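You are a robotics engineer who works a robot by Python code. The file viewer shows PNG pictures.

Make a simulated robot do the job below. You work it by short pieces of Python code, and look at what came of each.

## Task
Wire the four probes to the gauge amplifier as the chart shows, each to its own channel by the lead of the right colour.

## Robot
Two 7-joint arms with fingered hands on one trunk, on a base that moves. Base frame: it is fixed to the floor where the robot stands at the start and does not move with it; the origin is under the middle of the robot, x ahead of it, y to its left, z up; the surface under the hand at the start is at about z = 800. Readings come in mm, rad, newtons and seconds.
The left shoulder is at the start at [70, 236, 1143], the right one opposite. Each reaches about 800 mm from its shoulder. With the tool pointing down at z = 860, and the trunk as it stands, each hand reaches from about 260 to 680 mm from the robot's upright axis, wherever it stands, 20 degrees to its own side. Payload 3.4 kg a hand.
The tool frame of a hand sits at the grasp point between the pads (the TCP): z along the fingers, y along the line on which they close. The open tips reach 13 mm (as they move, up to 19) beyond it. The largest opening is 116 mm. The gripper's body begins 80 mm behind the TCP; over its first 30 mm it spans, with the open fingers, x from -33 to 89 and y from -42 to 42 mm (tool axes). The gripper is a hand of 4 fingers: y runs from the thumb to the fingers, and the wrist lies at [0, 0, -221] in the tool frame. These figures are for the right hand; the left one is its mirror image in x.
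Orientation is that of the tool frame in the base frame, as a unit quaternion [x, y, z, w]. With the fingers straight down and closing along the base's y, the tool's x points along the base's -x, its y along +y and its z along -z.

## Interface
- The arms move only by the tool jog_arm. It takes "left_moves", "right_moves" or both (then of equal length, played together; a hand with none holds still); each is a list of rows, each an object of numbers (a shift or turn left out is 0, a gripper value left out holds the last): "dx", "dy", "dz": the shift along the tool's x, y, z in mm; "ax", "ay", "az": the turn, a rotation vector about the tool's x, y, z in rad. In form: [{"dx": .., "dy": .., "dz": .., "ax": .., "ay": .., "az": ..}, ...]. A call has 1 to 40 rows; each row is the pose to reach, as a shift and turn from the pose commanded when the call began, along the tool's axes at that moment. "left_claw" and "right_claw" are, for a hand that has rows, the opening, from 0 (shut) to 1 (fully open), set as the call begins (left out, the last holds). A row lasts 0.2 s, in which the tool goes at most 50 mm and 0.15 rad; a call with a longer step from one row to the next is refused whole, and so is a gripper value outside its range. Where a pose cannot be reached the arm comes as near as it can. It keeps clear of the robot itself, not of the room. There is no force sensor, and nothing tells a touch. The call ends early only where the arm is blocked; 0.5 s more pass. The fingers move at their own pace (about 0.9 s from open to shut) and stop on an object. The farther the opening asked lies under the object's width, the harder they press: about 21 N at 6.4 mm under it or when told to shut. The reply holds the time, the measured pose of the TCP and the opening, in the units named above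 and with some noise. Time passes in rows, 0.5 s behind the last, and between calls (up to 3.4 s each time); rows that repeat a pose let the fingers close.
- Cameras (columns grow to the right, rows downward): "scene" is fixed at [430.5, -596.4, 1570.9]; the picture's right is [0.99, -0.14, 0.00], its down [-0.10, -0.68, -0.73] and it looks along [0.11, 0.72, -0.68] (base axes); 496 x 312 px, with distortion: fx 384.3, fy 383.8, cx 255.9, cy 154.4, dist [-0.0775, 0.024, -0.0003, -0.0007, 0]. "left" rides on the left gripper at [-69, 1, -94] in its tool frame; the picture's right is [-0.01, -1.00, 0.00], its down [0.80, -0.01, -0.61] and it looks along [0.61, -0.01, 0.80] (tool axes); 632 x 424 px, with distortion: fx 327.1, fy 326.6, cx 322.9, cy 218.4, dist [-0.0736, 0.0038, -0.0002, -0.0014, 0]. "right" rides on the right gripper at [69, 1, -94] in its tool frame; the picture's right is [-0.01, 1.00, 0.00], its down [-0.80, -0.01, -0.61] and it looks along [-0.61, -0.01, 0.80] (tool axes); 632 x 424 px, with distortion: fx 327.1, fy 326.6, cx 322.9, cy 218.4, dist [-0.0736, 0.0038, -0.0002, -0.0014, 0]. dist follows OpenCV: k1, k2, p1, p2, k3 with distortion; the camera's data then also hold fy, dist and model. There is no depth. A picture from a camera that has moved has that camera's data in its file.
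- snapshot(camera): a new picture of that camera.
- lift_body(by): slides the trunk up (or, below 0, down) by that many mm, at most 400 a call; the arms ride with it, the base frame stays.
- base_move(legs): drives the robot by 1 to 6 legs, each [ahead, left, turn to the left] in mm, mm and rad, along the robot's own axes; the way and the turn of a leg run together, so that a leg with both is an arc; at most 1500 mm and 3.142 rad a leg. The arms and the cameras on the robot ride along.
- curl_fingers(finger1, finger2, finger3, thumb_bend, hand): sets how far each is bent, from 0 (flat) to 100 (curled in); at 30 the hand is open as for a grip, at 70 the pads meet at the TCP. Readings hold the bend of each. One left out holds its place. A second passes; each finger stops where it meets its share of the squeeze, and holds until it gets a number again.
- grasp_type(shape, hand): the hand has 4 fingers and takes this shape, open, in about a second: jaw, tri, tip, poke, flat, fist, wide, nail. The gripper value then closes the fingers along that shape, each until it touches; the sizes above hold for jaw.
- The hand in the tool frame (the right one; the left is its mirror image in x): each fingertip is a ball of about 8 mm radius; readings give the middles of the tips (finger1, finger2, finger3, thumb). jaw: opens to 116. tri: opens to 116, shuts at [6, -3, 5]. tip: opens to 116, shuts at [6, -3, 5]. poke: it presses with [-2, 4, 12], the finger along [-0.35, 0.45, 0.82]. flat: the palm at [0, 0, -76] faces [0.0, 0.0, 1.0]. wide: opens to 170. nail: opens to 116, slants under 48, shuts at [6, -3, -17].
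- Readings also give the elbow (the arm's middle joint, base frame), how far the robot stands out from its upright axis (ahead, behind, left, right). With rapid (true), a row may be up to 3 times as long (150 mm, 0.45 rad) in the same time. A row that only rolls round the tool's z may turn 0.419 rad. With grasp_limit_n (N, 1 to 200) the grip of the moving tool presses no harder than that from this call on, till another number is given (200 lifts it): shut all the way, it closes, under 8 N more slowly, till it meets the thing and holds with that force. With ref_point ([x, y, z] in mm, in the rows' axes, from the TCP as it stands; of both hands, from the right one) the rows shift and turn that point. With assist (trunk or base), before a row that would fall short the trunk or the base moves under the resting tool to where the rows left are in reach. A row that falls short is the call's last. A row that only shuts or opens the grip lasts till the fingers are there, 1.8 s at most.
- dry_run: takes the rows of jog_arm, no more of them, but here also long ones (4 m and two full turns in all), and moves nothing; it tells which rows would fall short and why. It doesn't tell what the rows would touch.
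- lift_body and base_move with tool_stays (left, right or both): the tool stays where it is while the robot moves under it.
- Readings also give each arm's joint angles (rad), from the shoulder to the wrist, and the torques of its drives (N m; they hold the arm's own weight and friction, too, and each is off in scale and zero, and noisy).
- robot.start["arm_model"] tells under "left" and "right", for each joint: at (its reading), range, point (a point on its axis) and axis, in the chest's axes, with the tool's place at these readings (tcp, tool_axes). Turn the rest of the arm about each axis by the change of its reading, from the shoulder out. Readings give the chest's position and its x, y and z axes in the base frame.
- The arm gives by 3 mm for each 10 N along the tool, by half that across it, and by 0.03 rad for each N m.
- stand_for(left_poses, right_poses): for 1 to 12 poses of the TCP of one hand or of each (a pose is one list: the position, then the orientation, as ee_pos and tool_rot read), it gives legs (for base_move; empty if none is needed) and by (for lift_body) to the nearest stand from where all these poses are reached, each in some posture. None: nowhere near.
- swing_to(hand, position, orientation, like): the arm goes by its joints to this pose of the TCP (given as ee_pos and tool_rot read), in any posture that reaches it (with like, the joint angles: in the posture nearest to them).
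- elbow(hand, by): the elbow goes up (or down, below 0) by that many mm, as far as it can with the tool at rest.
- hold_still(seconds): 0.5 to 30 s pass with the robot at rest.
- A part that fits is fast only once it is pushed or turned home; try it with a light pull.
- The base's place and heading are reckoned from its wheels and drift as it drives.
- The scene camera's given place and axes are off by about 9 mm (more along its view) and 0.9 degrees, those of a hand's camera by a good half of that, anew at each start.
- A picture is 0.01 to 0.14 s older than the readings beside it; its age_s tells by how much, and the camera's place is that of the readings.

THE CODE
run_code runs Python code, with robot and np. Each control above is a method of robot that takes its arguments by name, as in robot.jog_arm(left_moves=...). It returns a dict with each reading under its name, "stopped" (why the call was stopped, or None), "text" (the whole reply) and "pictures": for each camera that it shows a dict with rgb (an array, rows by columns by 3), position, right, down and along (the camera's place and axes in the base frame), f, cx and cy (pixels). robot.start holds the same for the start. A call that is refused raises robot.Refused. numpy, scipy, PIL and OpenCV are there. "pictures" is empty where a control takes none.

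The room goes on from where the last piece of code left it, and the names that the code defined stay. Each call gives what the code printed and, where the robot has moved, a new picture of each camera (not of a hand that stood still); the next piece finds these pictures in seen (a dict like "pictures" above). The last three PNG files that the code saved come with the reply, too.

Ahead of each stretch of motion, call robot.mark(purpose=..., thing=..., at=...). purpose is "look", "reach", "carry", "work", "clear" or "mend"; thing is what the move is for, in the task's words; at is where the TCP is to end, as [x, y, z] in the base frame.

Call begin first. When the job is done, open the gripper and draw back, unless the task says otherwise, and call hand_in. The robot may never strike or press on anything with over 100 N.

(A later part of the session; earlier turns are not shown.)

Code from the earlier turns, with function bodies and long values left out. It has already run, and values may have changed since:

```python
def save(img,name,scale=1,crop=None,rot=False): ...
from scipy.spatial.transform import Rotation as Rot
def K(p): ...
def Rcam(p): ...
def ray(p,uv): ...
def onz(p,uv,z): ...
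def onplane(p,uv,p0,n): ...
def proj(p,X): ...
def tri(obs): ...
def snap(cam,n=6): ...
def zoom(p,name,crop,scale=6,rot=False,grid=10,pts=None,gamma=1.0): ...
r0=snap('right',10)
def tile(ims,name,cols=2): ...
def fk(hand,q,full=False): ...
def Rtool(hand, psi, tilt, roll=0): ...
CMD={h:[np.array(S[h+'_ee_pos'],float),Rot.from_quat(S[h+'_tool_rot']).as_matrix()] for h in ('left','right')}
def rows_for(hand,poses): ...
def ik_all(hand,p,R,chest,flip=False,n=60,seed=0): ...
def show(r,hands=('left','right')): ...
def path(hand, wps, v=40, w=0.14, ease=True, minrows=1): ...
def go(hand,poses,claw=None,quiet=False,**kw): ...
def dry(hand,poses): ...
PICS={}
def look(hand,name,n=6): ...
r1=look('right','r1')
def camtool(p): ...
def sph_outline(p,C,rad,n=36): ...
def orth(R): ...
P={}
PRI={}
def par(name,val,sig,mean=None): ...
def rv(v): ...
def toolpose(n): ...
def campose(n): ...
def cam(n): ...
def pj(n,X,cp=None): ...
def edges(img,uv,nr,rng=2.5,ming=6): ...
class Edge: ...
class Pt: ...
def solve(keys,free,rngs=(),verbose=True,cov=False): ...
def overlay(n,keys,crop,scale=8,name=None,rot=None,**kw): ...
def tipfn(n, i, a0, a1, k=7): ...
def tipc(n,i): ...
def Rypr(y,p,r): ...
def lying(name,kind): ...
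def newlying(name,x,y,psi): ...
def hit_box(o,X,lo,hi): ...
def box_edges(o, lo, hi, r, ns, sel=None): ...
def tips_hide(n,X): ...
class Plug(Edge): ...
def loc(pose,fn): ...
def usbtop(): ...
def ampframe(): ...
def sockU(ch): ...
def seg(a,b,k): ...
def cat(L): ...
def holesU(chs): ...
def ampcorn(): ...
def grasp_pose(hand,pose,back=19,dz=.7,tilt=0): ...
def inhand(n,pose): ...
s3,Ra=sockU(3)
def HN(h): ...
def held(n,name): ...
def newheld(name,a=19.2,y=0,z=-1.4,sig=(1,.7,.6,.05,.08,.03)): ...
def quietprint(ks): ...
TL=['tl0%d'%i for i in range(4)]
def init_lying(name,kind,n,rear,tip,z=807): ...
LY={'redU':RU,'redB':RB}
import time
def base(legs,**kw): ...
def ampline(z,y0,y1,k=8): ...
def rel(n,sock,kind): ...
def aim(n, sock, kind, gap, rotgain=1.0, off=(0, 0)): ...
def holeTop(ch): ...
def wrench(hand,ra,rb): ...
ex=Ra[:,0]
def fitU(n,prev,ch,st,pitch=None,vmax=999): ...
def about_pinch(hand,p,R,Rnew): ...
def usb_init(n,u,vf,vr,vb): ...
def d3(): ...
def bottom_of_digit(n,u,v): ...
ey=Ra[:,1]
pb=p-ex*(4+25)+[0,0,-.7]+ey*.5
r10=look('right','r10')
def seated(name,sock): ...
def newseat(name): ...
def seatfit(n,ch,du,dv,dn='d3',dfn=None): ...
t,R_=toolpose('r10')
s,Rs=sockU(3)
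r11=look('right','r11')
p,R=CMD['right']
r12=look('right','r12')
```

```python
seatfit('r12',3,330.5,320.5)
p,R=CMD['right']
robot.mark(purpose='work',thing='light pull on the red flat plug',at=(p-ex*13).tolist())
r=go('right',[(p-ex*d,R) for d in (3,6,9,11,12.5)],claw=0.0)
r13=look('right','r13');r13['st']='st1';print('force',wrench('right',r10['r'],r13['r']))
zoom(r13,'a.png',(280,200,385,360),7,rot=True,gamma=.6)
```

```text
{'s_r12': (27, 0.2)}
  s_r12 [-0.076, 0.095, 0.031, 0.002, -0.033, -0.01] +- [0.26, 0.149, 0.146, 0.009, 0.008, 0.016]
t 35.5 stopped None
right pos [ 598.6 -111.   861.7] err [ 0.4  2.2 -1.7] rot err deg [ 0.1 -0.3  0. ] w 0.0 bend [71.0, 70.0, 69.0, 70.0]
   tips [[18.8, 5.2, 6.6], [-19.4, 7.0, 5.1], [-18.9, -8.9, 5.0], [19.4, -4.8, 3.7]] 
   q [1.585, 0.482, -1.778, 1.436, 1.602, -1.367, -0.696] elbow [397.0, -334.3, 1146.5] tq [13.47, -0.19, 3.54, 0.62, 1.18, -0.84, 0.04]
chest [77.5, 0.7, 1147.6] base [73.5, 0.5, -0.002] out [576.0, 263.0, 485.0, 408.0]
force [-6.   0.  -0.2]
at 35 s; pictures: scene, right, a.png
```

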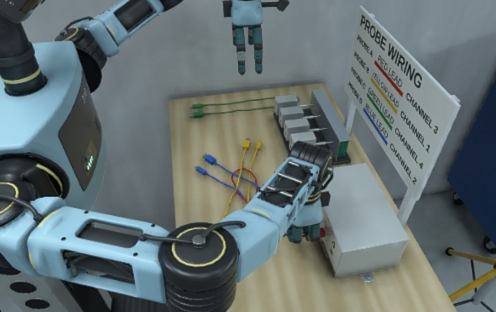

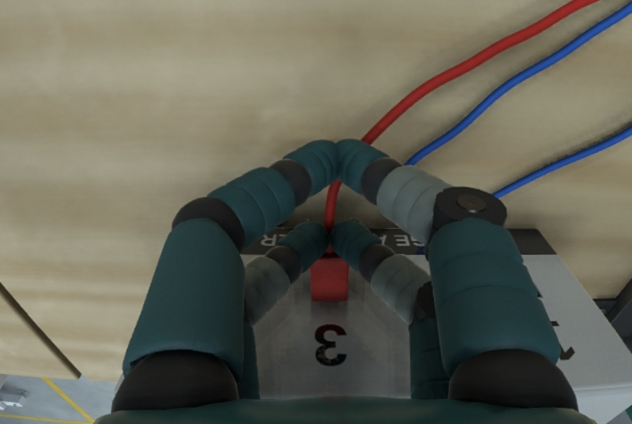

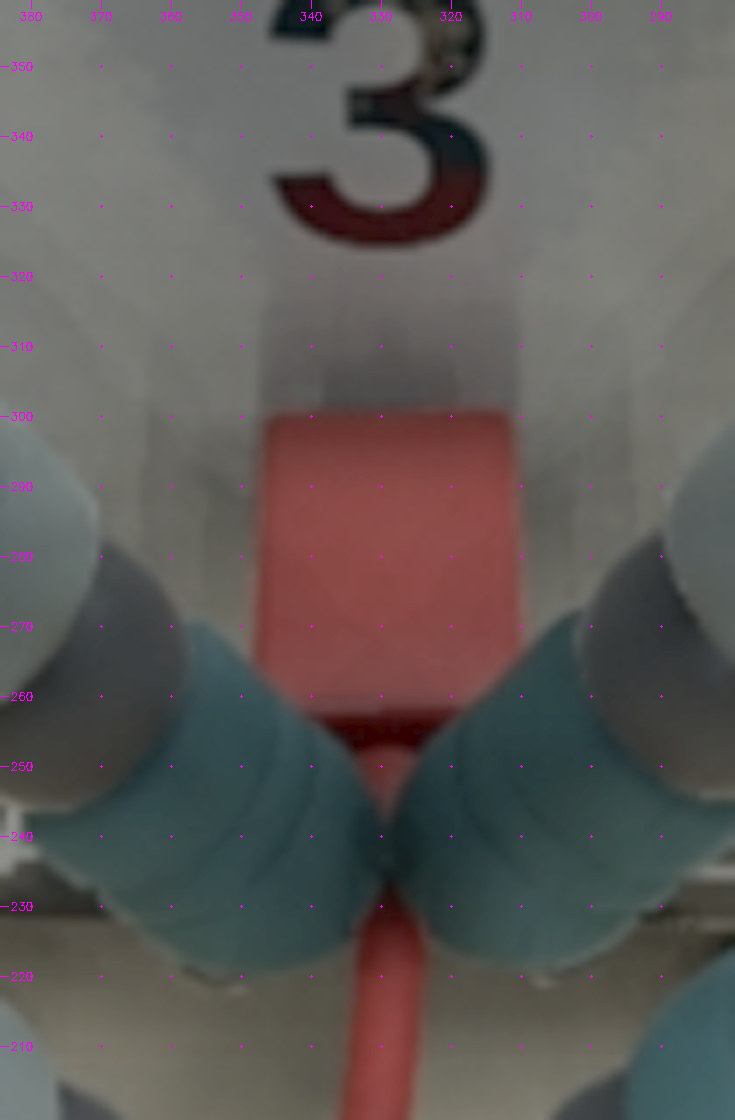

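```python
seatfit('r13',3,329.8,324)
c=cam('r0')
for uv in [(110,187),(45,46),(95,183),(88,121)]: print(onz(c,uv,810))
for uv in [(605,268),(617,262),(580,285),(622,254)]: print('r1',onz(cam('r1'),uv,815))
zoom(r1,'a.png',(520,220,632,424),5,rot=True,gamma=.8);zoom(r0,'b.png',(0,30,130,330),4,rot=True)
for k,(p,psi) in {'blue bar':([384,172,815],129),'blue usb':([426,211,815],134),'yel bar':([556,237,815],63),'yel usb':([517,240,815],72),'red bar':([430,-100,815],-100),'grn bar':([406,471,815],184),'grn usb':([410,424,815],185),'A':([600,368,850],3),'D':([610,185,850],3),'ch1':([615,-5,863],3),'ch4':([625,-163,863],3)}.items():
    o=ik_all('left',np.array(p,float),Rtool('left',psi,0),np.array([75,-145,1145.]))
    for x,e,el in (o[0],o[2],o[4]): print(k,np.round(x,2).tolist(),round(e,1),el)
```

```text
{'s_r13': (25, 0.18)}
  s_r13 [0.428, 0.024, -0.011, 0.013, -0.041, -0.008] +- [0.27, 0.153, 0.146, 0.01, 0.008, 0.016]
[ 617.2 -454.4  810. ]
[ 417.9 -460.4  810. ]
[ 609.6 -475.5  810. ]
[ 513.3 -444.1  810. ]
r1 [ 608.6 -478.4  815. ]
r1 [ 616.2 -457.5  815. ]
r1 [ 597.2 -559.5  815. ]
r1 [ 611.8 -425.4  815. ]
blue bar [-0.27, 0.62, 0.16, 2.35, -2.43, 2.01, -2.11] 1.8 [109.9 252.7 925.2]
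blue bar [-0.27, 0.63, 0.16, 2.35, -2.42, 2.01, -2.1] 0.4 [111.4 255.2 926.9]
blue bar [-0.32, 0.9, 0.11, 2.35, -2.22, 1.82, -1.92] 0.0 [117.  306.9 977. ]
blue usb [-0.12, 0.63, 0.18, 2.15, -2.42, 2.01, -2.15] 1.7 [144.1 255.9 925.3]
blue usb [-0.12, 0.64, 0.17, 2.14, -2.41, 2.01, -2.14] 0.4 [144.9 257.9 926.9]
blue usb [-0.16, 0.9, 0.09, 2.14, -2.19, 1.83, -1.97] 0.0 [143.  306.6 974.8]
yel bar [0.43, 0.41, 0.07, 1.55, -2.76, 2.01, 2.59] 1.5 [271.8 202.8 930.4]
yel bar [0.43, 0.5, -0.0, 1.55, -2.64, 1.98, 2.66] 0.0 [267.5 221.8 938.8]
yel bar [0.55, 0.9, -0.48, 1.55, -2.14, 1.72, 2.95] 0.0 [ 258.6  296.8 1005.6]
yel usb [0.27, 0.54, 0.06, 1.73, -2.58, 2.01, 2.86] 1.5 [231.3 233.8 928.1]
yel usb [0.27, 0.55, 0.06, 1.73, -2.57, 2.01, 2.87] 0.2 [231.3 236.1 929.7]
yel usb [0.31, 0.9, -0.24, 1.73, -2.19, 1.79, 3.11] 0.0 [222.3 300.8 987.1]
red bar [2.09, 0.1, -2.42, 1.99, -1.25, 0.7, 1.33] 0.0 [ 389.8   99.2 1263.7]
red bar [1.37, 0.5, -1.73, 1.99, -1.83, 1.41, 1.35] 0.0 [ 389.5  197.1 1091.6]
red bar [1.21, 0.52, -1.57, 2.0, -1.93, 1.54, 1.31] 0.7 [ 377.5  200.6 1056.2]
grn bar [1.18, 1.66, -1.57, 1.4, -1.46, 1.2, -1.78] 3.0 [ 144.9  365.8 1144. ]
grn bar [1.18, 1.67, -1.57, 1.4, -1.46, 1.2, -1.78] 2.2 [ 144.   365.8 1144.3]
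grn bar [1.18, 1.67, -1.57, 1.41, -1.46, 1.2, -1.78] 1.5 [ 143.1  365.8 1144.7]
grn usb [1.19, 1.7, -1.57, 1.6, -1.53, 1.19, -1.59] 2.9 [ 135.9  365.7 1147.6]
grn usb [1.18, 1.7, -1.57, 1.6, -1.53, 1.19, -1.59] 2.1 [ 135.1  365.7 1148. ]
grn usb [1.18, 1.7, -1.57, 1.6, -1.53, 1.19, -1.59] 1.4 [ 134.3  365.7 1148.3]
A [0.83, 0.55, 0.12, 0.94, -2.86, 1.86, 1.2] 0.3 [ 331.   237.7 1010.4]
A [0.83, 0.56, 0.12, 0.94, -2.86, 1.86, 1.2] 0.0 [ 331.1  237.8 1010.6]
A [0.95, 0.9, -0.64, 0.94, -2.11, 1.66, 1.46] 0.0 [ 304.5  294.3 1057.7]
D [0.68, 0.39, -0.15, 1.37, -2.7, 2.01, 1.68] 1.1 [324.3 190.5 965.5]
D [0.71, 0.5, -0.29, 1.37, -2.53, 1.96, 1.78] 0.0 [321.3 214.8 978. ]
D [1.62, 0.9, -1.89, 1.37, -1.48, 1.31, 2.08] 0.0 [ 333.2  288.1 1147. ]
ch1 [0.82, 0.16, -0.51, 1.35, -2.61, 2.01, 2.13] 0.2 [358.2 120.6 978.4]
ch1 [1.29, 0.5, -1.34, 1.35, -1.83, 1.61, 2.44] 0.0 [ 387.   197.4 1081.3]
ch1 [1.44, 0.52, -1.57, 1.35, -1.67, 1.48, 2.46] 0.8 [ 391.3  201.6 1113.2]
ch4 [1.44, -0.03, -1.57, 0.86, -1.67, 1.49, 2.51] 0.4 [ 412.1   54.4 1111.2]
ch4 [1.44, -0.02, -1.57, 0.87, -1.67, 1.49, 2.52] 1.5 [ 412.4   56.6 1111.1]
ch4 [1.44, -0.01, -1.57, 0.88, -1.67, 1.49, 2.52] 2.6 [ 412.7   58.8 1111.1]
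at 35 s; pictures: a.png, b.png
```

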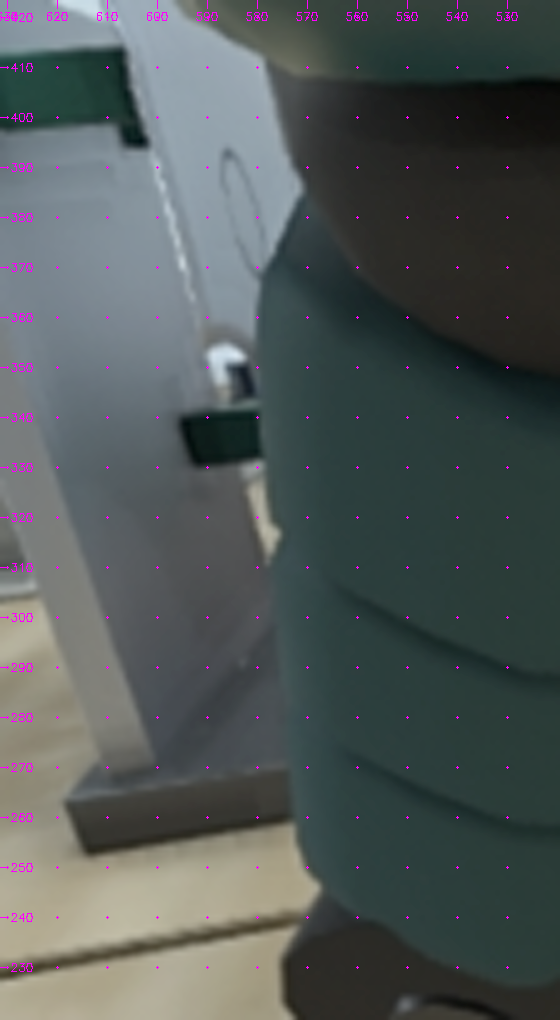

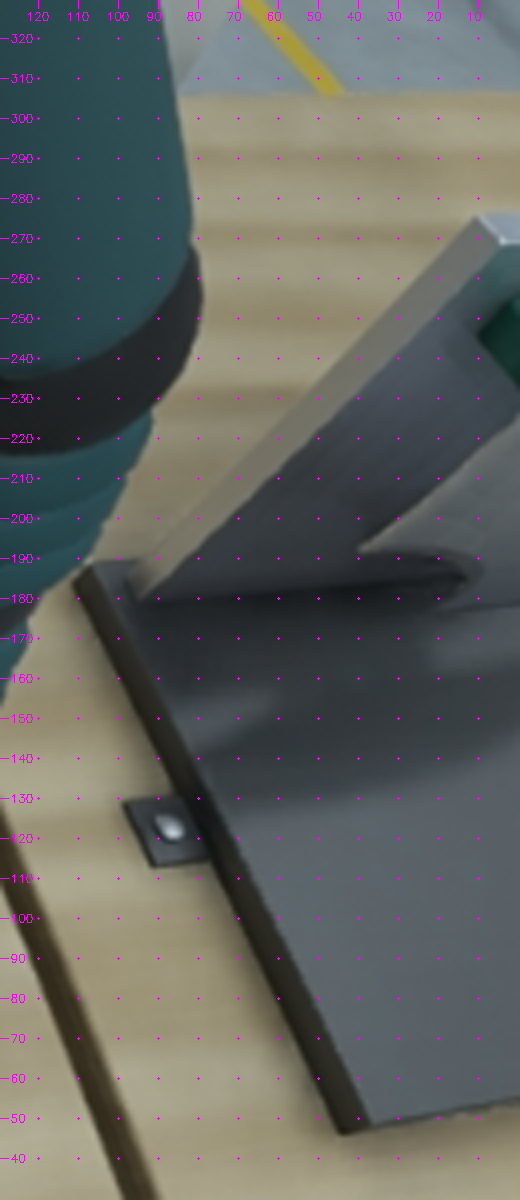

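```python
p,R=CMD['right'];park=np.array([470,-200,1070.])
robot.mark(purpose='clear',thing='red lead, flat plug',at=park.tolist())
ps=[(p+ex*1.5,R),(p+ex*1.5,R),(p+[-1,0,6],R),(p+[-6,0,20],R)]
sv=CMD['right'];CMD['right']=list(ps[-1]);ps+=path('right',[(p+[-25,-8,70],R),(park,R)],v=42);CMD['right']=sv
r=go('right',ps,claw=0.25)
r14=look('right','r14');r14['st']='st1';l1=look('left','l1');l1['st']='st1'
zoom(l1,'a.png',(230,0,632,190),3.8,grid=0);zoom(r14,'b.png',(250,0,632,330),3.5,rot=True,grid=0)
```

```text
t 39.2 stopped None
right pos [ 467.6 -198.7 1067.6] err [-2.4  1.3 -2.4] rot err deg [-0.1 -0.1 -0.1] w 30.3 bend [60.0, 60.0, 60.0, 59.0]
   tips [[18.9, 21.3, 5.2], [-19.5, 23.1, 3.2], [-19.1, -22.4, 3.3], [18.9, -23.2, 4.0]] 
   q [1.97, 0.979, -1.553, 2.025, 1.927, -1.778, -0.564] elbow [303.8, -445.6, 1217.0] tq [10.37, -1.87, 4.3, -1.31, -0.1, 0.05, -0.04]
chest [73.4, -0.7, 1147.2] base [73.3, 0.5, -0.002] out [547.0, 263.0, 484.0, 510.0]
at 39 s; pictures: scene, right, a.png, b.png
```

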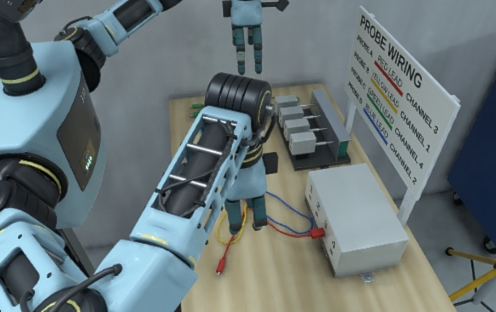

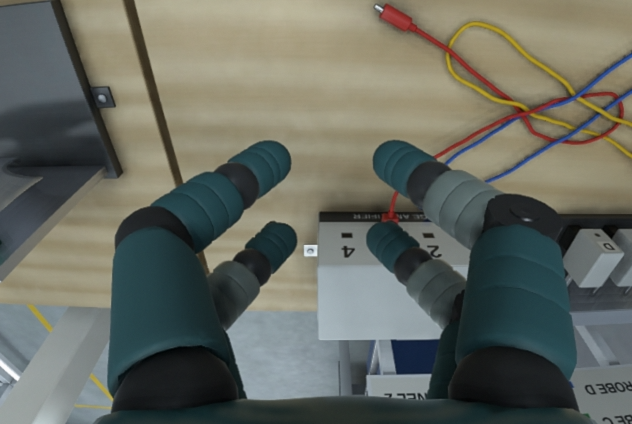

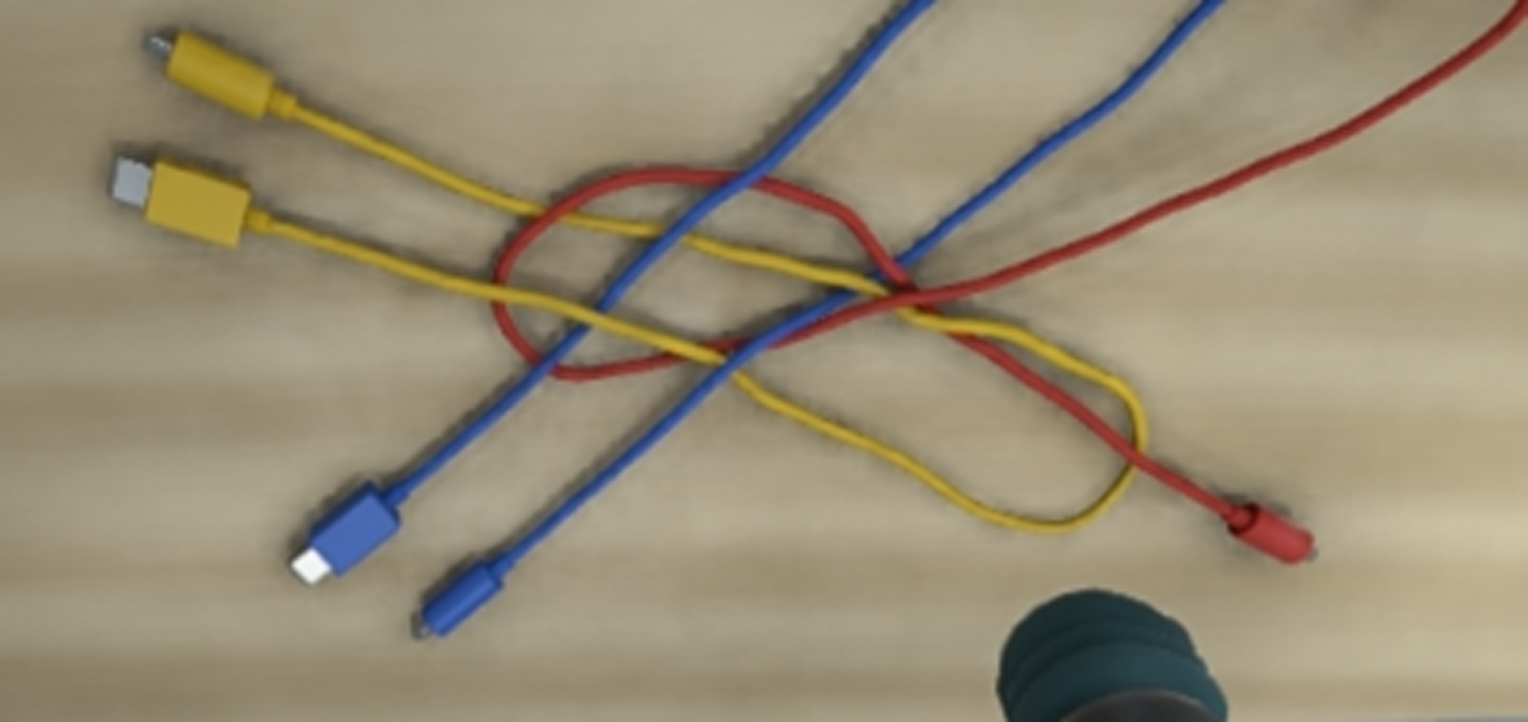

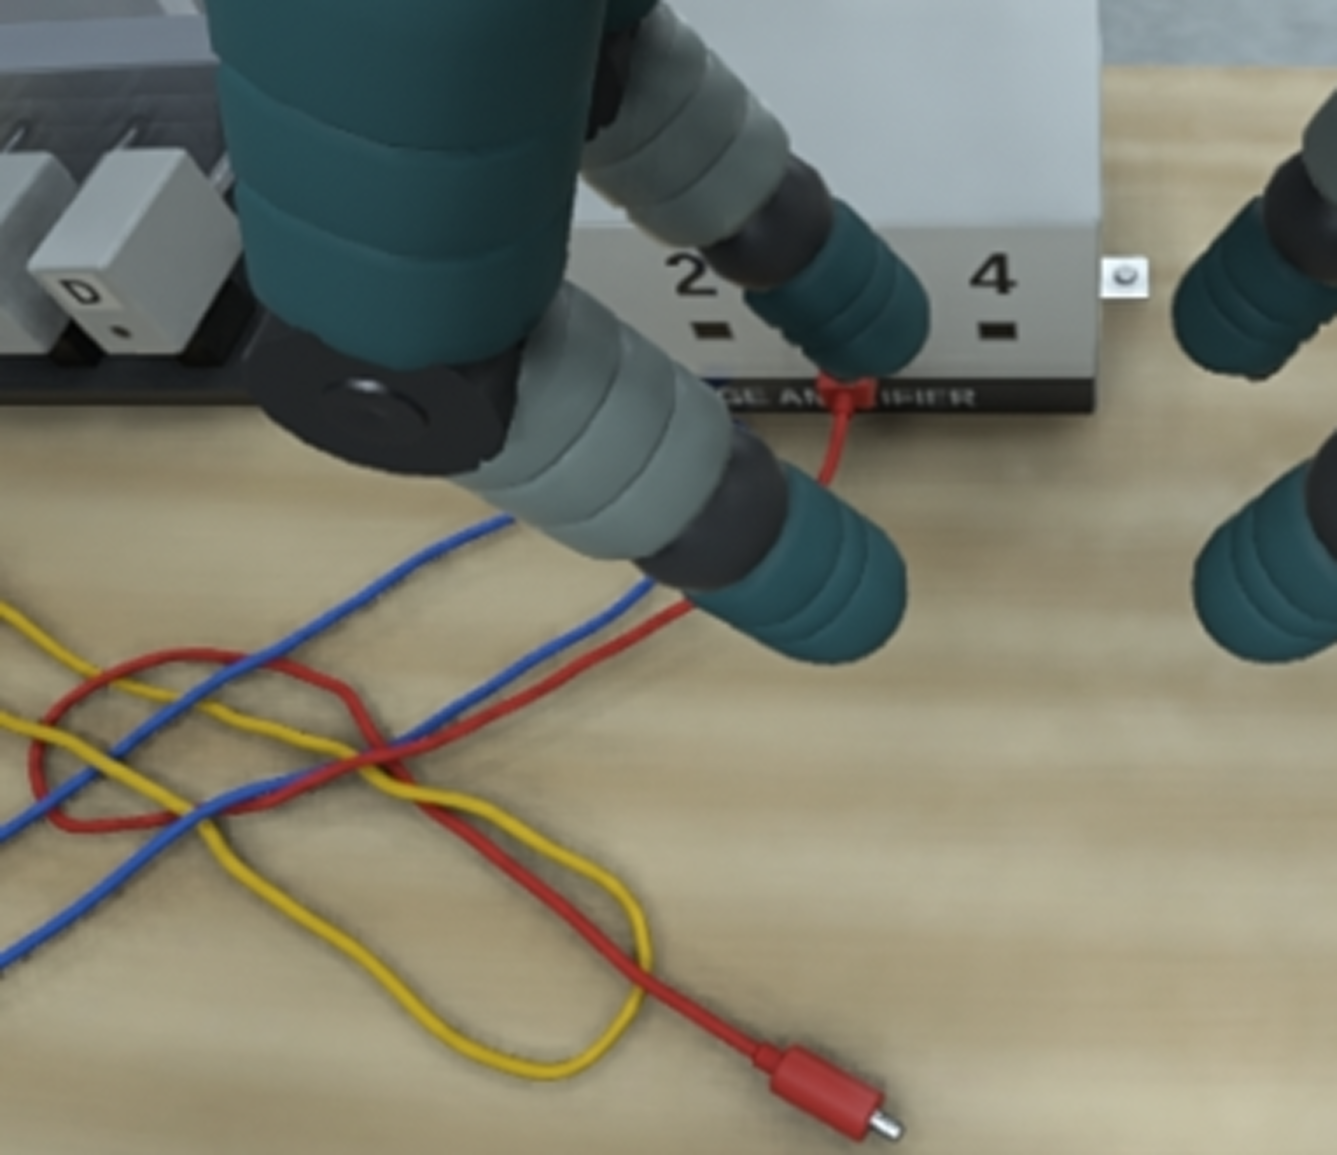

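```python
print('D',onplane(cam('r14'),(597.3,235.3),[640,250,0],[1,.06,0]),'B',onplane(cam('r0'),(615.5,207),[637,311,0],[1,.06,0]),'2nd',onplane(cam('r0'),(577,209),[640,250,0],[1,.06,0]))
robot.mark(purpose='reach',thing='blue lead, round plug',at=[384,172,814])
r=base([[0,-175,0]])
par('st2',np.zeros(6),[6,6,.5,.002,.002,.01])
l2=look('left','l2');l2['st']='st2';r15=look('right','r15');r15['st']='st2'
```

```text
D [644.  183.8 850.3] B [637.1 310.2 847. ] 2nd [640.2 246.5 847. ]
t 41.2 stopped None
left pos [ 522.8   30.6 1133. ] err [0.5 1.4 1. ] rot err deg [0.1 0.  0.1] w 115.9 bend [30.0, 30.0, 30.0, 30.0]
   tips [[-18.7, 66.4, 5.1], [19.3, 66.1, 5.1], [19.1, -65.5, 5.0], [-19.3, -66.1, 5.3]] 
   q [1.892, 0.801, -1.339, 1.66, -1.283, 2.002, -0.623] elbow [338.0, 238.1, 1220.7] tq [11.86, -1.01, 5.11, -0.16, 0.06, -0.06, 0.05]
right pos [ 469.9 -376.8 1067.6] err [-0.3  1.6 -2.4] rot err deg [ 0.  -0.1 -0.1] w 30.3 bend [60.0, 60.0, 60.0, 59.0]
   tips [[18.9, 21.3, 5.2], [-19.5, 23.1, 3.2], [-19.1, -22.4, 3.3], [18.9, -23.2, 4.0]] 
   q [1.97, 0.981, -1.553, 2.025, 1.925, -1.778, -0.564] elbow [302.9, -622.1, 1218.7] tq [10.62, -2.67, 4.36, -1.6, 0.05, 0.0, 0.04]
chest [74.1, -177.0, 1147.8] base [73.1, -178.7, 0.0] out [547.0, 263.0, 482.0, 512.0]
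at 41 s; pictures: scene, right, left
```

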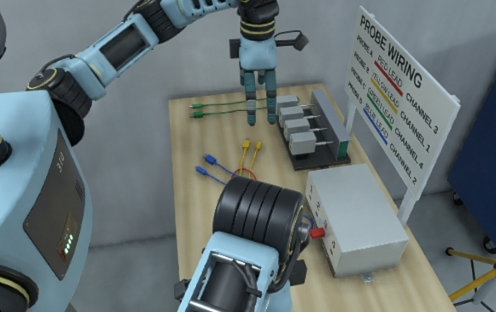

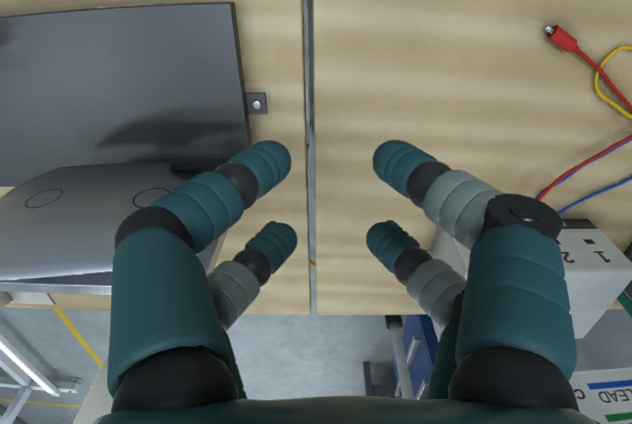

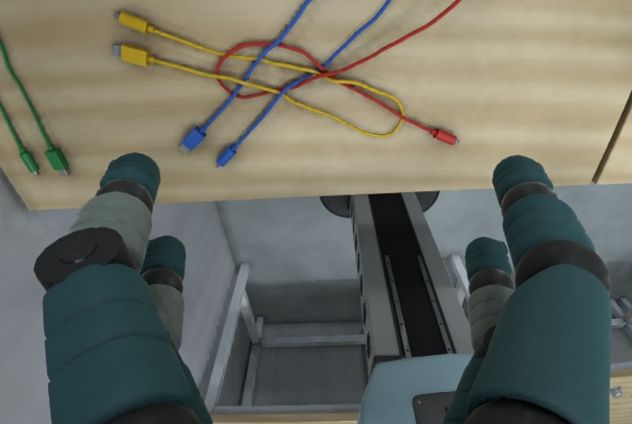

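```python
CMD['left'][0]=np.array([523.0,30.3,1132.5])
Plug('grnUl2','l2','usb',LY['grnU']);Plug('grnBl2','l2','bar',LY['grnB']);Plug('grnUl1','l1','usb',LY['grnU'])
for k,kind,rear,tip in [('yelB','bar',(145,25),(114,14)),('yelU','usb',(148,58),(112,50)),('bluU','usb',(199,133),(184,151)),('bluB','bar',(234,149),(217,166)),('redB','bar',(436,133),(460,142))]:
    LY[k]=init_lying(k+'2',kind,'l2',rear,tip);Plug(k+'l2','l2',kind,LY[k]);solve([k+'l2'],[k+'2'],(3,2),verbose=False);Plug(k+'l1','l1',kind,LY[k])
Plug('redBr14','r14','bar',LY['redB']);Plug('redBr15','r15','bar',LY['redB'])
Edge('hole_r14','r14',holesU([2,4]));Edge('hole_r15','r15',holesU([1]))
M2=['yelB','yelU','bluU','bluB','redB']
KB=['grnUl0','grnBl0','grnUl2','grnBl2','grnUl1','redBr14','redBr15','hole_r14','hole_r15']+[k+n for k in M2 for n in ('l1','l2')]
solve(KB,['st2','grnU','grnB','pose_l1','pose_l2','pose_r14','pose_r15']+[k+'2' for k in M2],(4,2,1.5))
overlay('l2',[k for k in KB if k.endswith('l2')],(0,0,480,190),3.2,'a.png',rot=False,grid=0)
```

```text
{'grnUl0': (69, 0.43), 'grnBl0': (46, 0.54), 'grnUl2': (66, 0.44), 'grnBl2': (46, 0.51), 'grnUl1': (67, 0.25), 'redBr14': (48, 0.69), 'redBr15': (48, 0.28), 'hole_r14': (24, 0.07), 'hole_r15': (12, 0.13), 'yelBl1': (48, 0.45), 'yelBl2': (44, 0.34), 'yelUl1': (58, 0.27), 'yelUl2': (61, 0.56), 'bluUl1': (68, 0.42), 'bluUl2': (67, 0.23), 'bluBl1': (45, 0.44), 'bluBl2': (42, 0.21), 'redBl1': (38, 0.24), 'redBl2': (44, 0.28)}
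  st2 [-1.724, 1.465, 0.468, -0.0, 0.0, -0.002] +- [0.712, 0.639, 0.385, 0.002, 0.002, 0.002]
  grnU [371.889, 420.57, -3.05, -0.011, -0.011, -0.004] +- [0.132, 0.139, 0.008, 0.098, 0.007, 0.004]
  grnB [368.251, 468.617, -3.073, 0.003, -0.002, -0.0] +- [0.172, 0.194, 0.011, 0.099, 0.007, 0.004]
  yelB2 [563.894, 261.382, 1.169, -0.017, -0.01, -0.0] +- [0.195, 0.259, 0.007, 0.099, 0.007, 0.004]
  yelU2 [527.713, 269.96, 1.274, 0.016, -0.007, 0.001] +- [0.183, 0.234, 0.006, 0.098, 0.007, 0.004]
  bluU2 [406.181, 218.376, 2.278, 0.023, -0.004, 0.001] +- [0.194, 0.219, 0.006, 0.098, 0.007, 0.004]
  bluB2 [377.608, 178.001, 2.349, 0.017, -0.004, 0.0] +- [0.234, 0.25, 0.009, 0.099, 0.007, 0.004]
  redB2 [415.056, -148.739, -1.937, -0.033, 0.01, -0.0] +- [0.306, 0.346, 0.005, 0.099, 0.006, 0.004]
at 41 s; pictures: a.png
```

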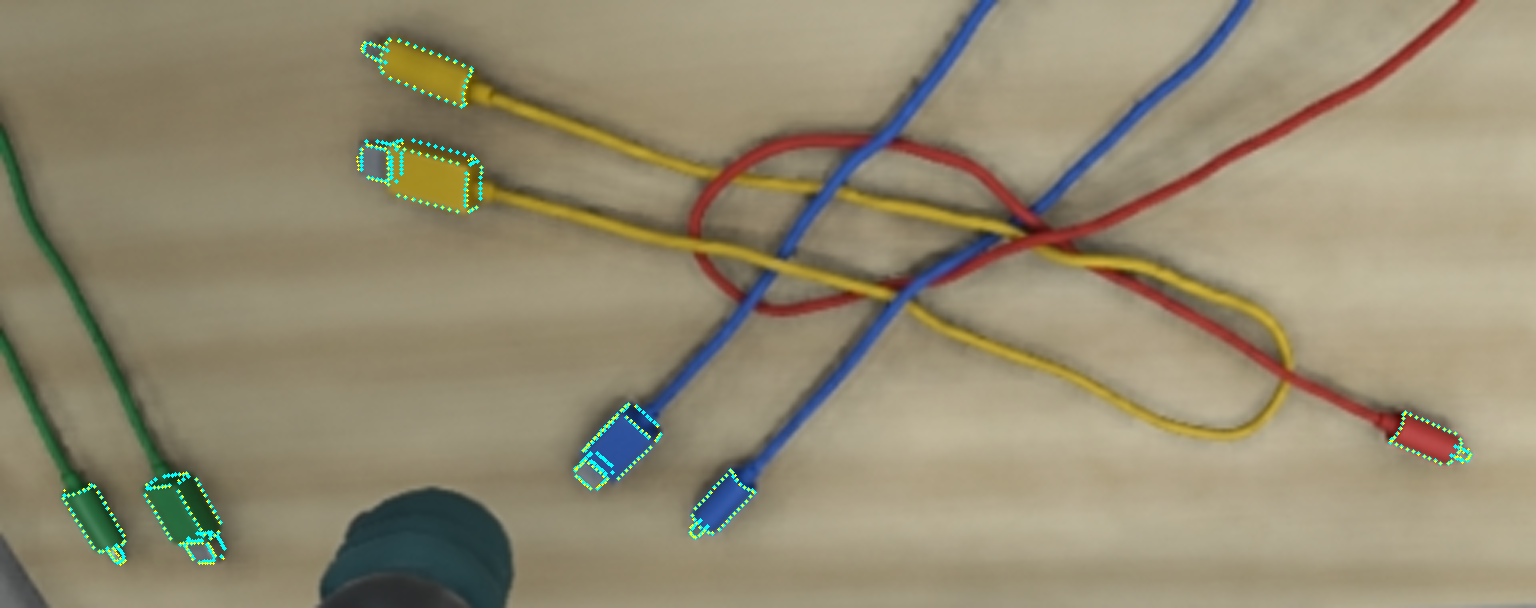

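```python
ST='st2'
def w2r(p,R):
    s=P[ST];Rs=rv(s[3:]);c=np.array([500,100,850.]);return Rs.T@(np.array(p)-c-s[:3])+c,Rs.T@R
pg,Rg=w2r(*grasp_pose('left',LY['bluB'],back=21,dz=-.3));print(pg)
psi0=np.degrees(P['bluB2'][2])
seq=[(pg+[0,0,60],Rg),(pg,Rg),(pg+[15,-5,70],Rtool('left',psi0+20,0)),([450,140,915],Rtool('left',220,0)),([490,150,915],Rtool('left',290,0)),([540,178,865],Rtool('left',363.4,0)),([615,182,856],Rtool('left',363.4,0))]
dry('left',seq)
```

```text
[407.3 147.8 813.8]
left hand would fall short: row 6, 7 (row 6: joint 7 at its end (1 is at the shoulder); short by 18.0 mm and 1.082 rad; another posture of the arm reaches the last pose; with assist the robot looks for a place from which the rows are in reach)
left fingertips at the last pose, as now bent (base frame): [[598.0, 117.0, 852.0], [636.0, 119.0, 852.0], [628.0, 251.0, 852.0], [590.0, 249.0, 852.0]]
at 41 s; pictures: scene
```

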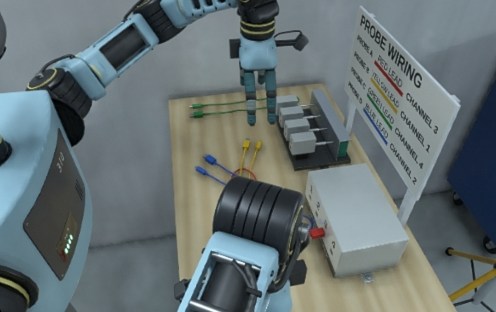

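```python
def rows_for(hand,poses):
    p0,R0=CMD[hand];rows=[];prev=np.zeros(3)
    for p,R in poses:
        d=R0.T@(np.array(p)-p0);a=Rot.from_matrix(R0.T@R).as_rotvec();n=np.linalg.norm(a)
        if n>1e-6:
            b=a*(1-2*np.pi/n)
            if np.linalg.norm(b-prev)<np.linalg.norm(a-prev): a=b
        prev=a
        rows.append(dict(dx=float(d[0]),dy=float(d[1]),dz=float(d[2]),ax=float(a[0]),ay=float(a[1]),az=float(a[2])))
    return rows
dry('left',seq)
pyb,Ryb=w2r(*grasp_pose('left',LY['yelB'],back=21,dz=-.3));pyu,Ryu=w2r(*grasp_pose('left',LY['yelU'],back=22,dz=-.3))
L3=Rtool('left',3.4,0)
dry('left',[([500,100,1000],Rtool('left',270,0)),([600,182,870],L3),(pyb+[0,0,50],Ryb),(pyb,Ryb),([605,308,857],L3),(pyu+[0,0,50],Ryu),(pyu,Ryu),([622,-4,863],L3),([630,-163,863],L3),([605,372,857],L3)])
```

```text
every row is in reach
left fingertips at the last pose, as now bent (base frame): [[598.0, 117.0, 852.0], [636.0, 119.0, 852.0], [628.0, 251.0, 852.0], [590.0, 249.0, 852.0]]
left hand would fall short: row 3, 4, 6, 7, 8 (row 3: joint 3, 7 at its end (1 is at the shoulder); short by 4.0 mm and 0.07 rad; another posture of the arm reaches the last pose; with assist the robot looks for a place from which the rows are in reach)
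left fingertips at the last pose, as now bent (base frame): [[588.0, 307.0, 853.0], [626.0, 309.0, 853.0], [618.0, 441.0, 853.0], [580.0, 439.0, 853.0]]
at 41 s; pictures: scene
```

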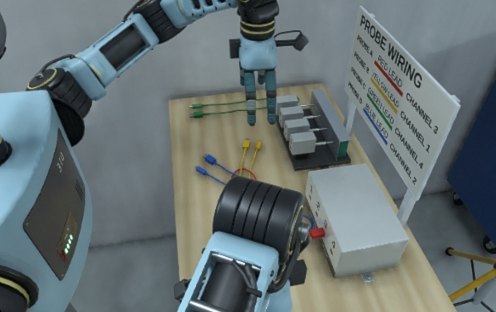

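```python
robot.mark(purpose='reach',thing='blue lead, round plug',at=pg.tolist())
r=go('left',path('left',[(pg+[8,-8,75],Rg),(pg+[0,0,35],Rg)],v=42),claw=0.22)
def lookL(n):
    p=look('left',n);p['st']=ST;return p
l3=lookL('l3');Plug('bluBl3','l3','bar',LY['bluB']);Plug('bluUl3','l3','usb',LY['bluU'])
overlay('l3',['bluBl3','bluUl3'],(220,100,480,310),5,'a.png')
```

```text
t 44.0 stopped None
left pos [407.2 150.5 848.6] err [-0.1  2.7 -0.2] rot err deg [-0.3  0.2 -0. ] w 25.3 bend [61.0, 61.0, 61.0, 61.0]
   tips [[-19.4, 20.7, 5.6], [18.9, 21.0, 4.9], [18.4, -21.3, 5.0], [-19.3, -21.1, 5.1]] 
   q [1.428, 1.567, -1.707, 2.304, -1.758, 1.363, -1.607] elbow [167.9, 333.6, 1139.9] tq [6.12, 1.53, 5.04, 2.26, 0.13, -0.01, 0.11]
chest [73.7, -175.6, 1146.6] base [73.1, -178.6, 0.002] out [445.0, 263.0, 575.0, 509.0]
at 44 s; pictures: scene, left, a.png
```

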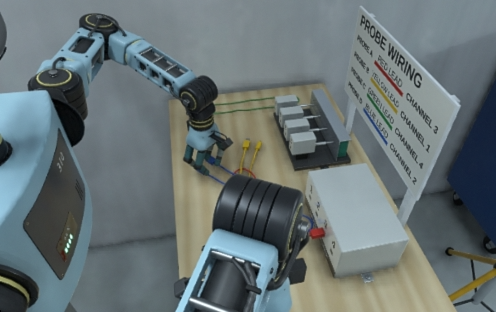

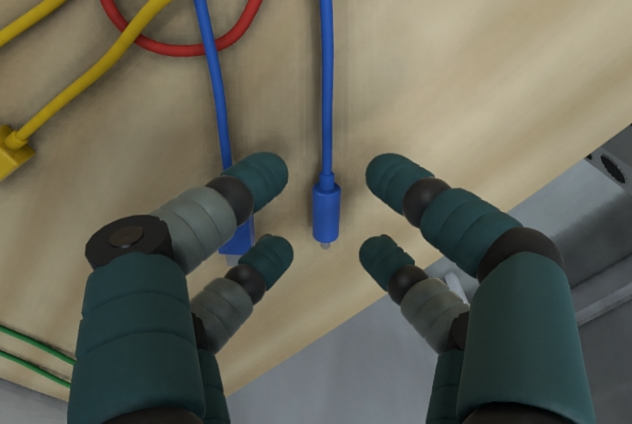

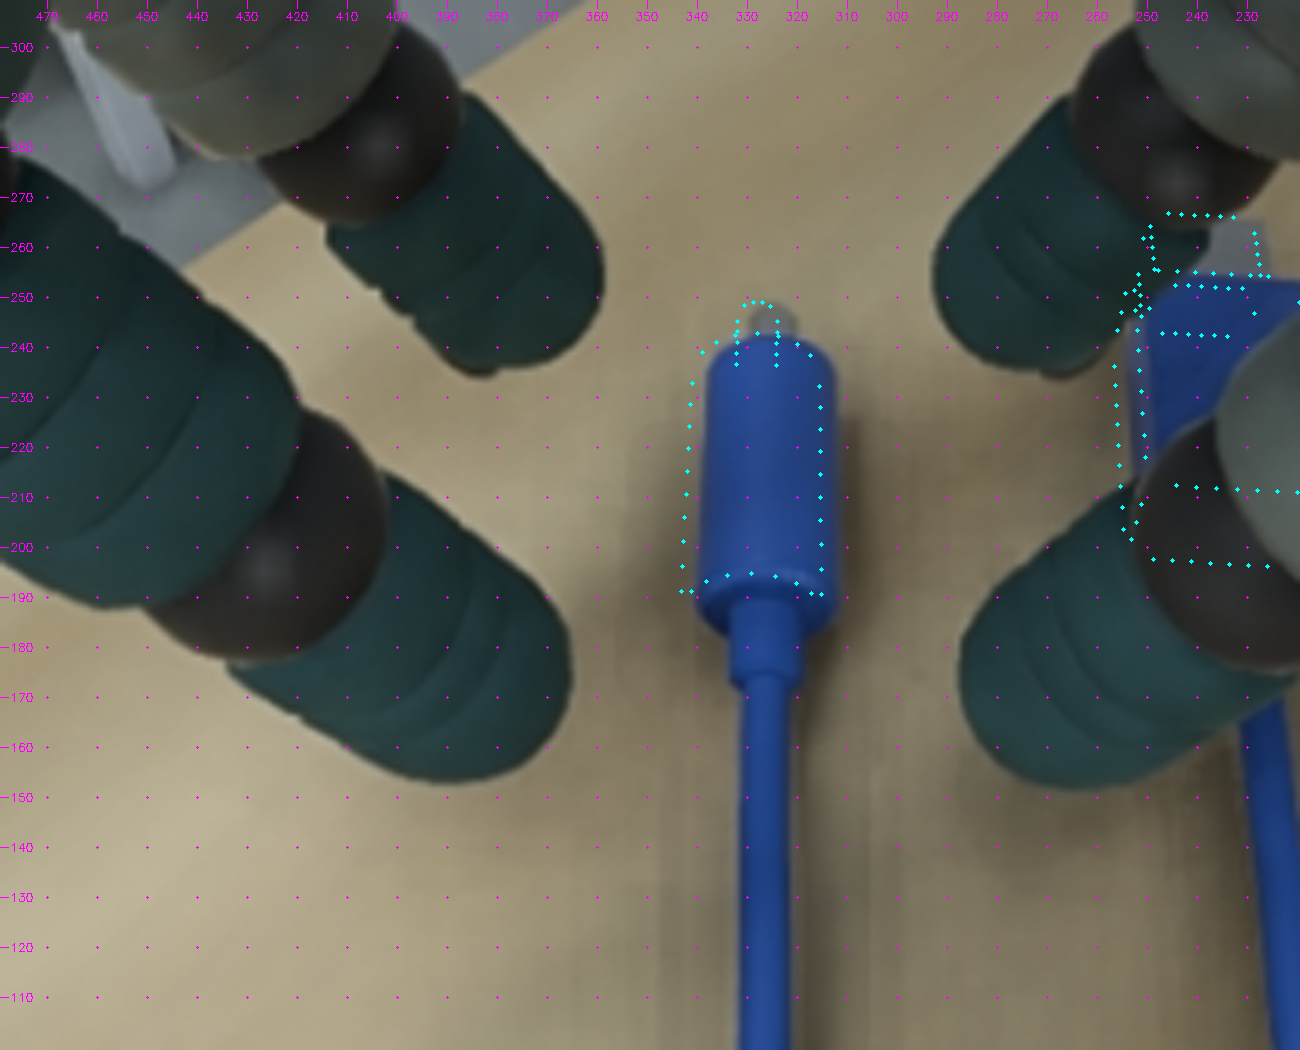

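```python
solve(['bluBl3'],['pose_l3'],(5,2.5),verbose=False)
for i in range(4): Edge('tl3%d'%i,'l3',tipfn('l3',i,-20,65))
PRI['bar'][0][:]=[30,14,9,5.3,.8];PRI['bar'][1][:]=[.3,.15,.4,.3,.3];PRI['usb'][0][:]=[30,18,14,11,12,8,.9];PRI['usb'][1][:]=[1,.2,.3,1,.3,.5,.3]
KL=TL+['tl3%d'%i for i in range(4)]+['bluBl3','bluUl3','bluBl1','bluBl2','bluUl1','bluUl2','grnUl0','grnUl2','grnUl1','redUl0','redUr1','redUr2','redUr0','redBl2','redBr15']
FL=['cam_left','table','bar','usb','st2','bluB2','bluU2','grnU','redU','redB2','pose_l0','pose_l1','pose_l2','pose_l3','pose_r1','pose_r2','pose_r0']+['tip_l3_%d'%i for i in range(4)]
t0=time.time();solve(KL,FL,(1.5,),verbose=2);print(time.time()-t0)
print(inhand('l3',LY['bluB']))
overlay('l3',['bluBl3'],(300,165,350,260),12,'a.png',grid=5)
```

```text
{'tl00': (7, 0.15), 'tl01': (7, 0.21), 'tl02': (7, 0.23), 'tl03': (7, 0.19), 'tl30': (3, 0.18), 'tl31': (7, 0.16), 'tl32': (5, 0.21), 'tl33': (3, 0.42), 'bluBl3': (40, 0.27), 'bluUl3': (20, 0.27), 'bluBl1': (45, 0.42), 'bluBl2': (42, 0.21), 'bluUl1': (68, 0.42), 'bluUl2': (67, 0.22), 'grnUl0': (69, 0.4), 'grnUl2': (65, 0.34), 'grnUl1': (67, 0.24), 'redUl0': (54, 0.15), 'redUr1': (52, 0.21), 'redUr2': (52, 0.15), 'redUr0': (14, 0.15), 'redBl2': (44, 0.36), 'redBr15': (48, 0.29)}
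  cam_left [-4.888, 1.553, 1.288, 0.005, 0.003, 0.001] +- [0.198, 0.257, 0.169, 0.002, 0.002, 0.001]
  table [799.999] +- [0.524]
  bar [30.151, 13.736, 8.704, 4.649, 0.57] +- [0.189, 0.077, 0.186, 0.169, 0.239]
  usb [29.484, 17.901, 13.507, 11.212, 11.901, 7.84, 1.031] +- [0.182, 0.084, 0.171, 0.194, 0.116, 0.331, 0.199]
  st2 [-2.491, -0.424, 0.222, -0.001, 0.0, -0.004] +- [1.043, 0.776, 0.394, 0.001, 0.002, 0.003]
  bluB2 [377.57, 177.719, 2.345, 0.021, -0.006, -0.0] +- [0.987, 0.537, 0.005, 0.098, 0.007, 0.004]
  bluU2 [405.99, 218.352, 2.274, -0.011, -0.002, -0.0] +- [0.937, 0.521, 0.006, 0.097, 0.007, 0.004]
  grnU [371.998, 421.257, -3.059, -0.008, -0.005, -0.004] +- [1.026, 0.681, 0.009, 0.1, 0.007, 0.004]
  redU [379.055, -134.394, -1.983, 0.007, 0.016, -0.0] +- [0.377, 0.524, 0.003, 0.099, 0.005, 0.004]
  redB2 [413.913, -149.789, -1.938, -0.009, 0.008, -0.0] +- [1.499, 0.637, 0.007, 0.099, 0.007, 0.004]
  pose_l0 [0.167, 0.06, -0.069, -0.001, -0.002, -0.002] +- [0.455, 0.469, 0.46, 0.001, 0.002, 0.002]
  pose_l1 [-0.238, -0.014, 0.062, -0.001, 0.002, 0.002] +- [0.474, 0.467, 0.465, 0.002, 0.002, 0.002]
  pose_l2 [0.241, -0.164, 0.193, -0.0, -0.002, -0.0] +- [0.454, 0.428, 0.433, 0.002, 0.002, 0.001]
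  pose_l3 [-0.229, 0.101, -0.046, -0.001, 0.0, 0.0] +- [0.425, 0.413, 0.389, 0.002, 0.002, 0.002]
  pose_r1 [-0.111, 0.523, -0.244, 0.0, 0.001, -0.001] +- [0.347, 0.393, 0.387, 0.002, 0.002, 0.002]
  pose_r2 [0.438, -0.83, 0.037, -0.0, 0.0, 0.001] +- [0.338, 0.372, 0.374, 0.002, 0.002, 0.002]
  pose_r0 [-0.243, 0.262, -0.007, 0.002, 0.002, -0.0] +- [0.434, 0.447, 0.5, 0.002, 0.002, 0.002]
  tip_l3_0 [-18.924, 21.167, 4.816] +- [0.128, 0.161, 0.249]
  tip_l3_1 [18.929, 21.293, 5.235] +- [0.138, 0.125, 0.214]
  tip_l3_2 [18.926, -20.806, 5.308] +- [0.139, 0.136, 0.221]
  tip_l3_3 [-18.982, -20.729, 5.002] +- [0.139, 0.234, 0.27]
12.707565307617188
(array([ 38.5,   0. , -41.7]), array([-0.1, -0.5, -0.4]))
at 44 s; pictures: a.png
```

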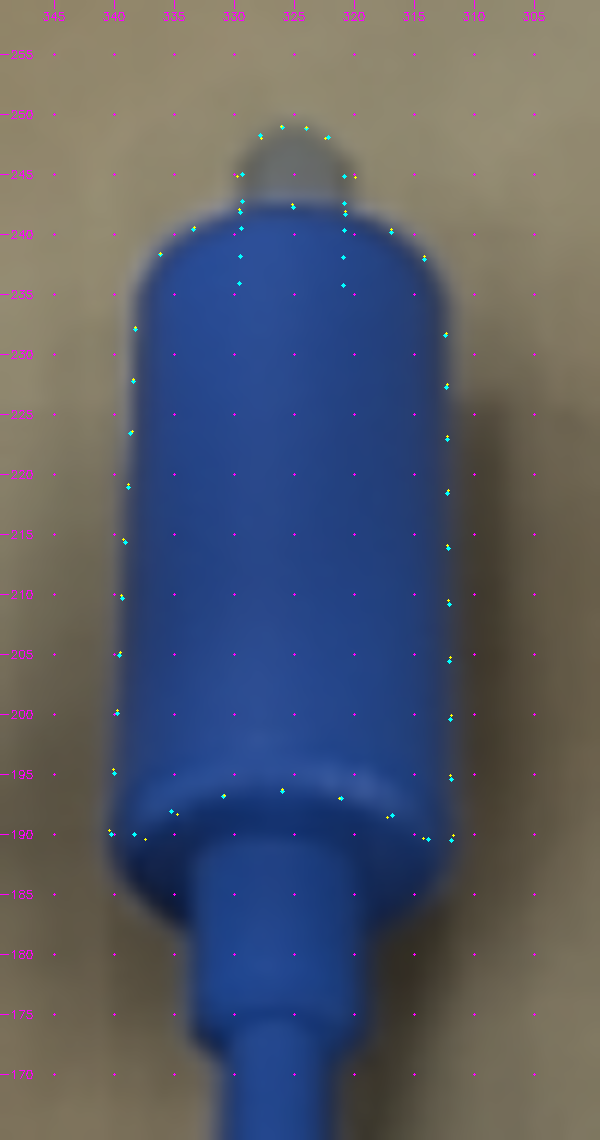

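```python
def pickpose(n,pose,back=21.5,clear=.1):
    p=PICS[n];tt,Rt=toolpose(n);t,R=pose();psi=np.degrees(np.arctan2(R[1,0],R[0,0]));Rw=Rtool(p['hand'],psi,0)
    pin=t-R[:,0]*back;pin[2]=P['table'][0]+7.6+clear;sx=19 if p['hand']=='left' else -19
    want=pin-Rw@np.array([sx,0,5.]);D=Rot.from_matrix(Rw@Rt.T).as_rotvec();D[:2]=0
    return p['cmd'][0]+(want-tt),rv(D)@p['cmd'][1]
pg,Rg=pickpose('l3',LY['bluB']);print(pg)
robot.mark(purpose='reach',thing='blue lead, round plug',at=pg.tolist())
r=go('left',[(pg+[0,0,z],Rg) for z in (26,15,6,1.5,0)],quiet=True)
l4=lookL('l4')
r=go('left',[(pg,Rg)]*2,claw=0.02)
l5=lookL('l5')
Plug('bluBl4','l4','bar',LY['bluB']);solve(['bluBl4'],['pose_l4'],(4,2),verbose=2);print(inhand('l4',LY['bluB']))
def fitH(n,kind,init,prev=None,sig=(3,.6,.4,.06,.2,.03),rngs=(4,2.5,1.5),vmax=999):
    v=np.array(init,float) if prev is None else P['h_'+prev].copy()
    par('h_'+n,v,sig,mean=[v[0],v[1],v[2],0,0,0]);Plug('h_'+n,n,kind,held(n,'h_'+n),mask=lambda uv:uv[:,1]<vmax);solve(['h_'+n],['h_'+n],rngs)
a=inhand('l4',LY['bluB'])[0];fitH('l5','bar',[a[0]-19,0,a[2]+5,0,0,0])
overlay('l5',['h_l5'],(250,130,400,310),6,'a.png',gamma=.7)
```

```text
[408.5 146.1 812.8]
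t 47.0 stopped None
left pos [406.1 147.8 813.8] err [-2.4  1.7  1. ] rot err deg [-0.2  0.2  0.1] w 7.4 bend [70.0, 67.0, 68.0, 68.0]
   tips [[-19.0, 7.9, 2.9], [18.9, 11.5, 4.0], [18.9, -10.2, 4.8], [-19.1, -8.9, 3.4]] 
   q [1.353, 1.513, -1.752, 2.258, -1.838, 1.274, -1.578] elbow [181.4, 331.1, 1132.4] tq [5.5, 1.37, 4.24, 2.18, 0.13, -0.22, 0.08]
chest [73.5, -175.8, 1146.6] base [73.1, -178.6, 0.002] out [445.0, 263.0, 573.0, 510.0]
{'bluBl4': (35, 0.3)}
  pose_l4 [1.218, -0.389, -1.106, 0.0, 0.0, 0.0] +- [0.225, 0.222, 0.288, 0.002, 0.002, 0.002]
(array([40.6, -1.3, -6.4]), array([-0.1, -0.3, -0.3]))
{'h_l5': (22, 0.36)}
  h_l5 [22.596, -0.724, -1.331, -0.018, 0.027, -0.002] +- [0.427, 0.128, 0.376, 0.007, 0.006, 0.03]
at 47 s; pictures: scene, left, a.png
```

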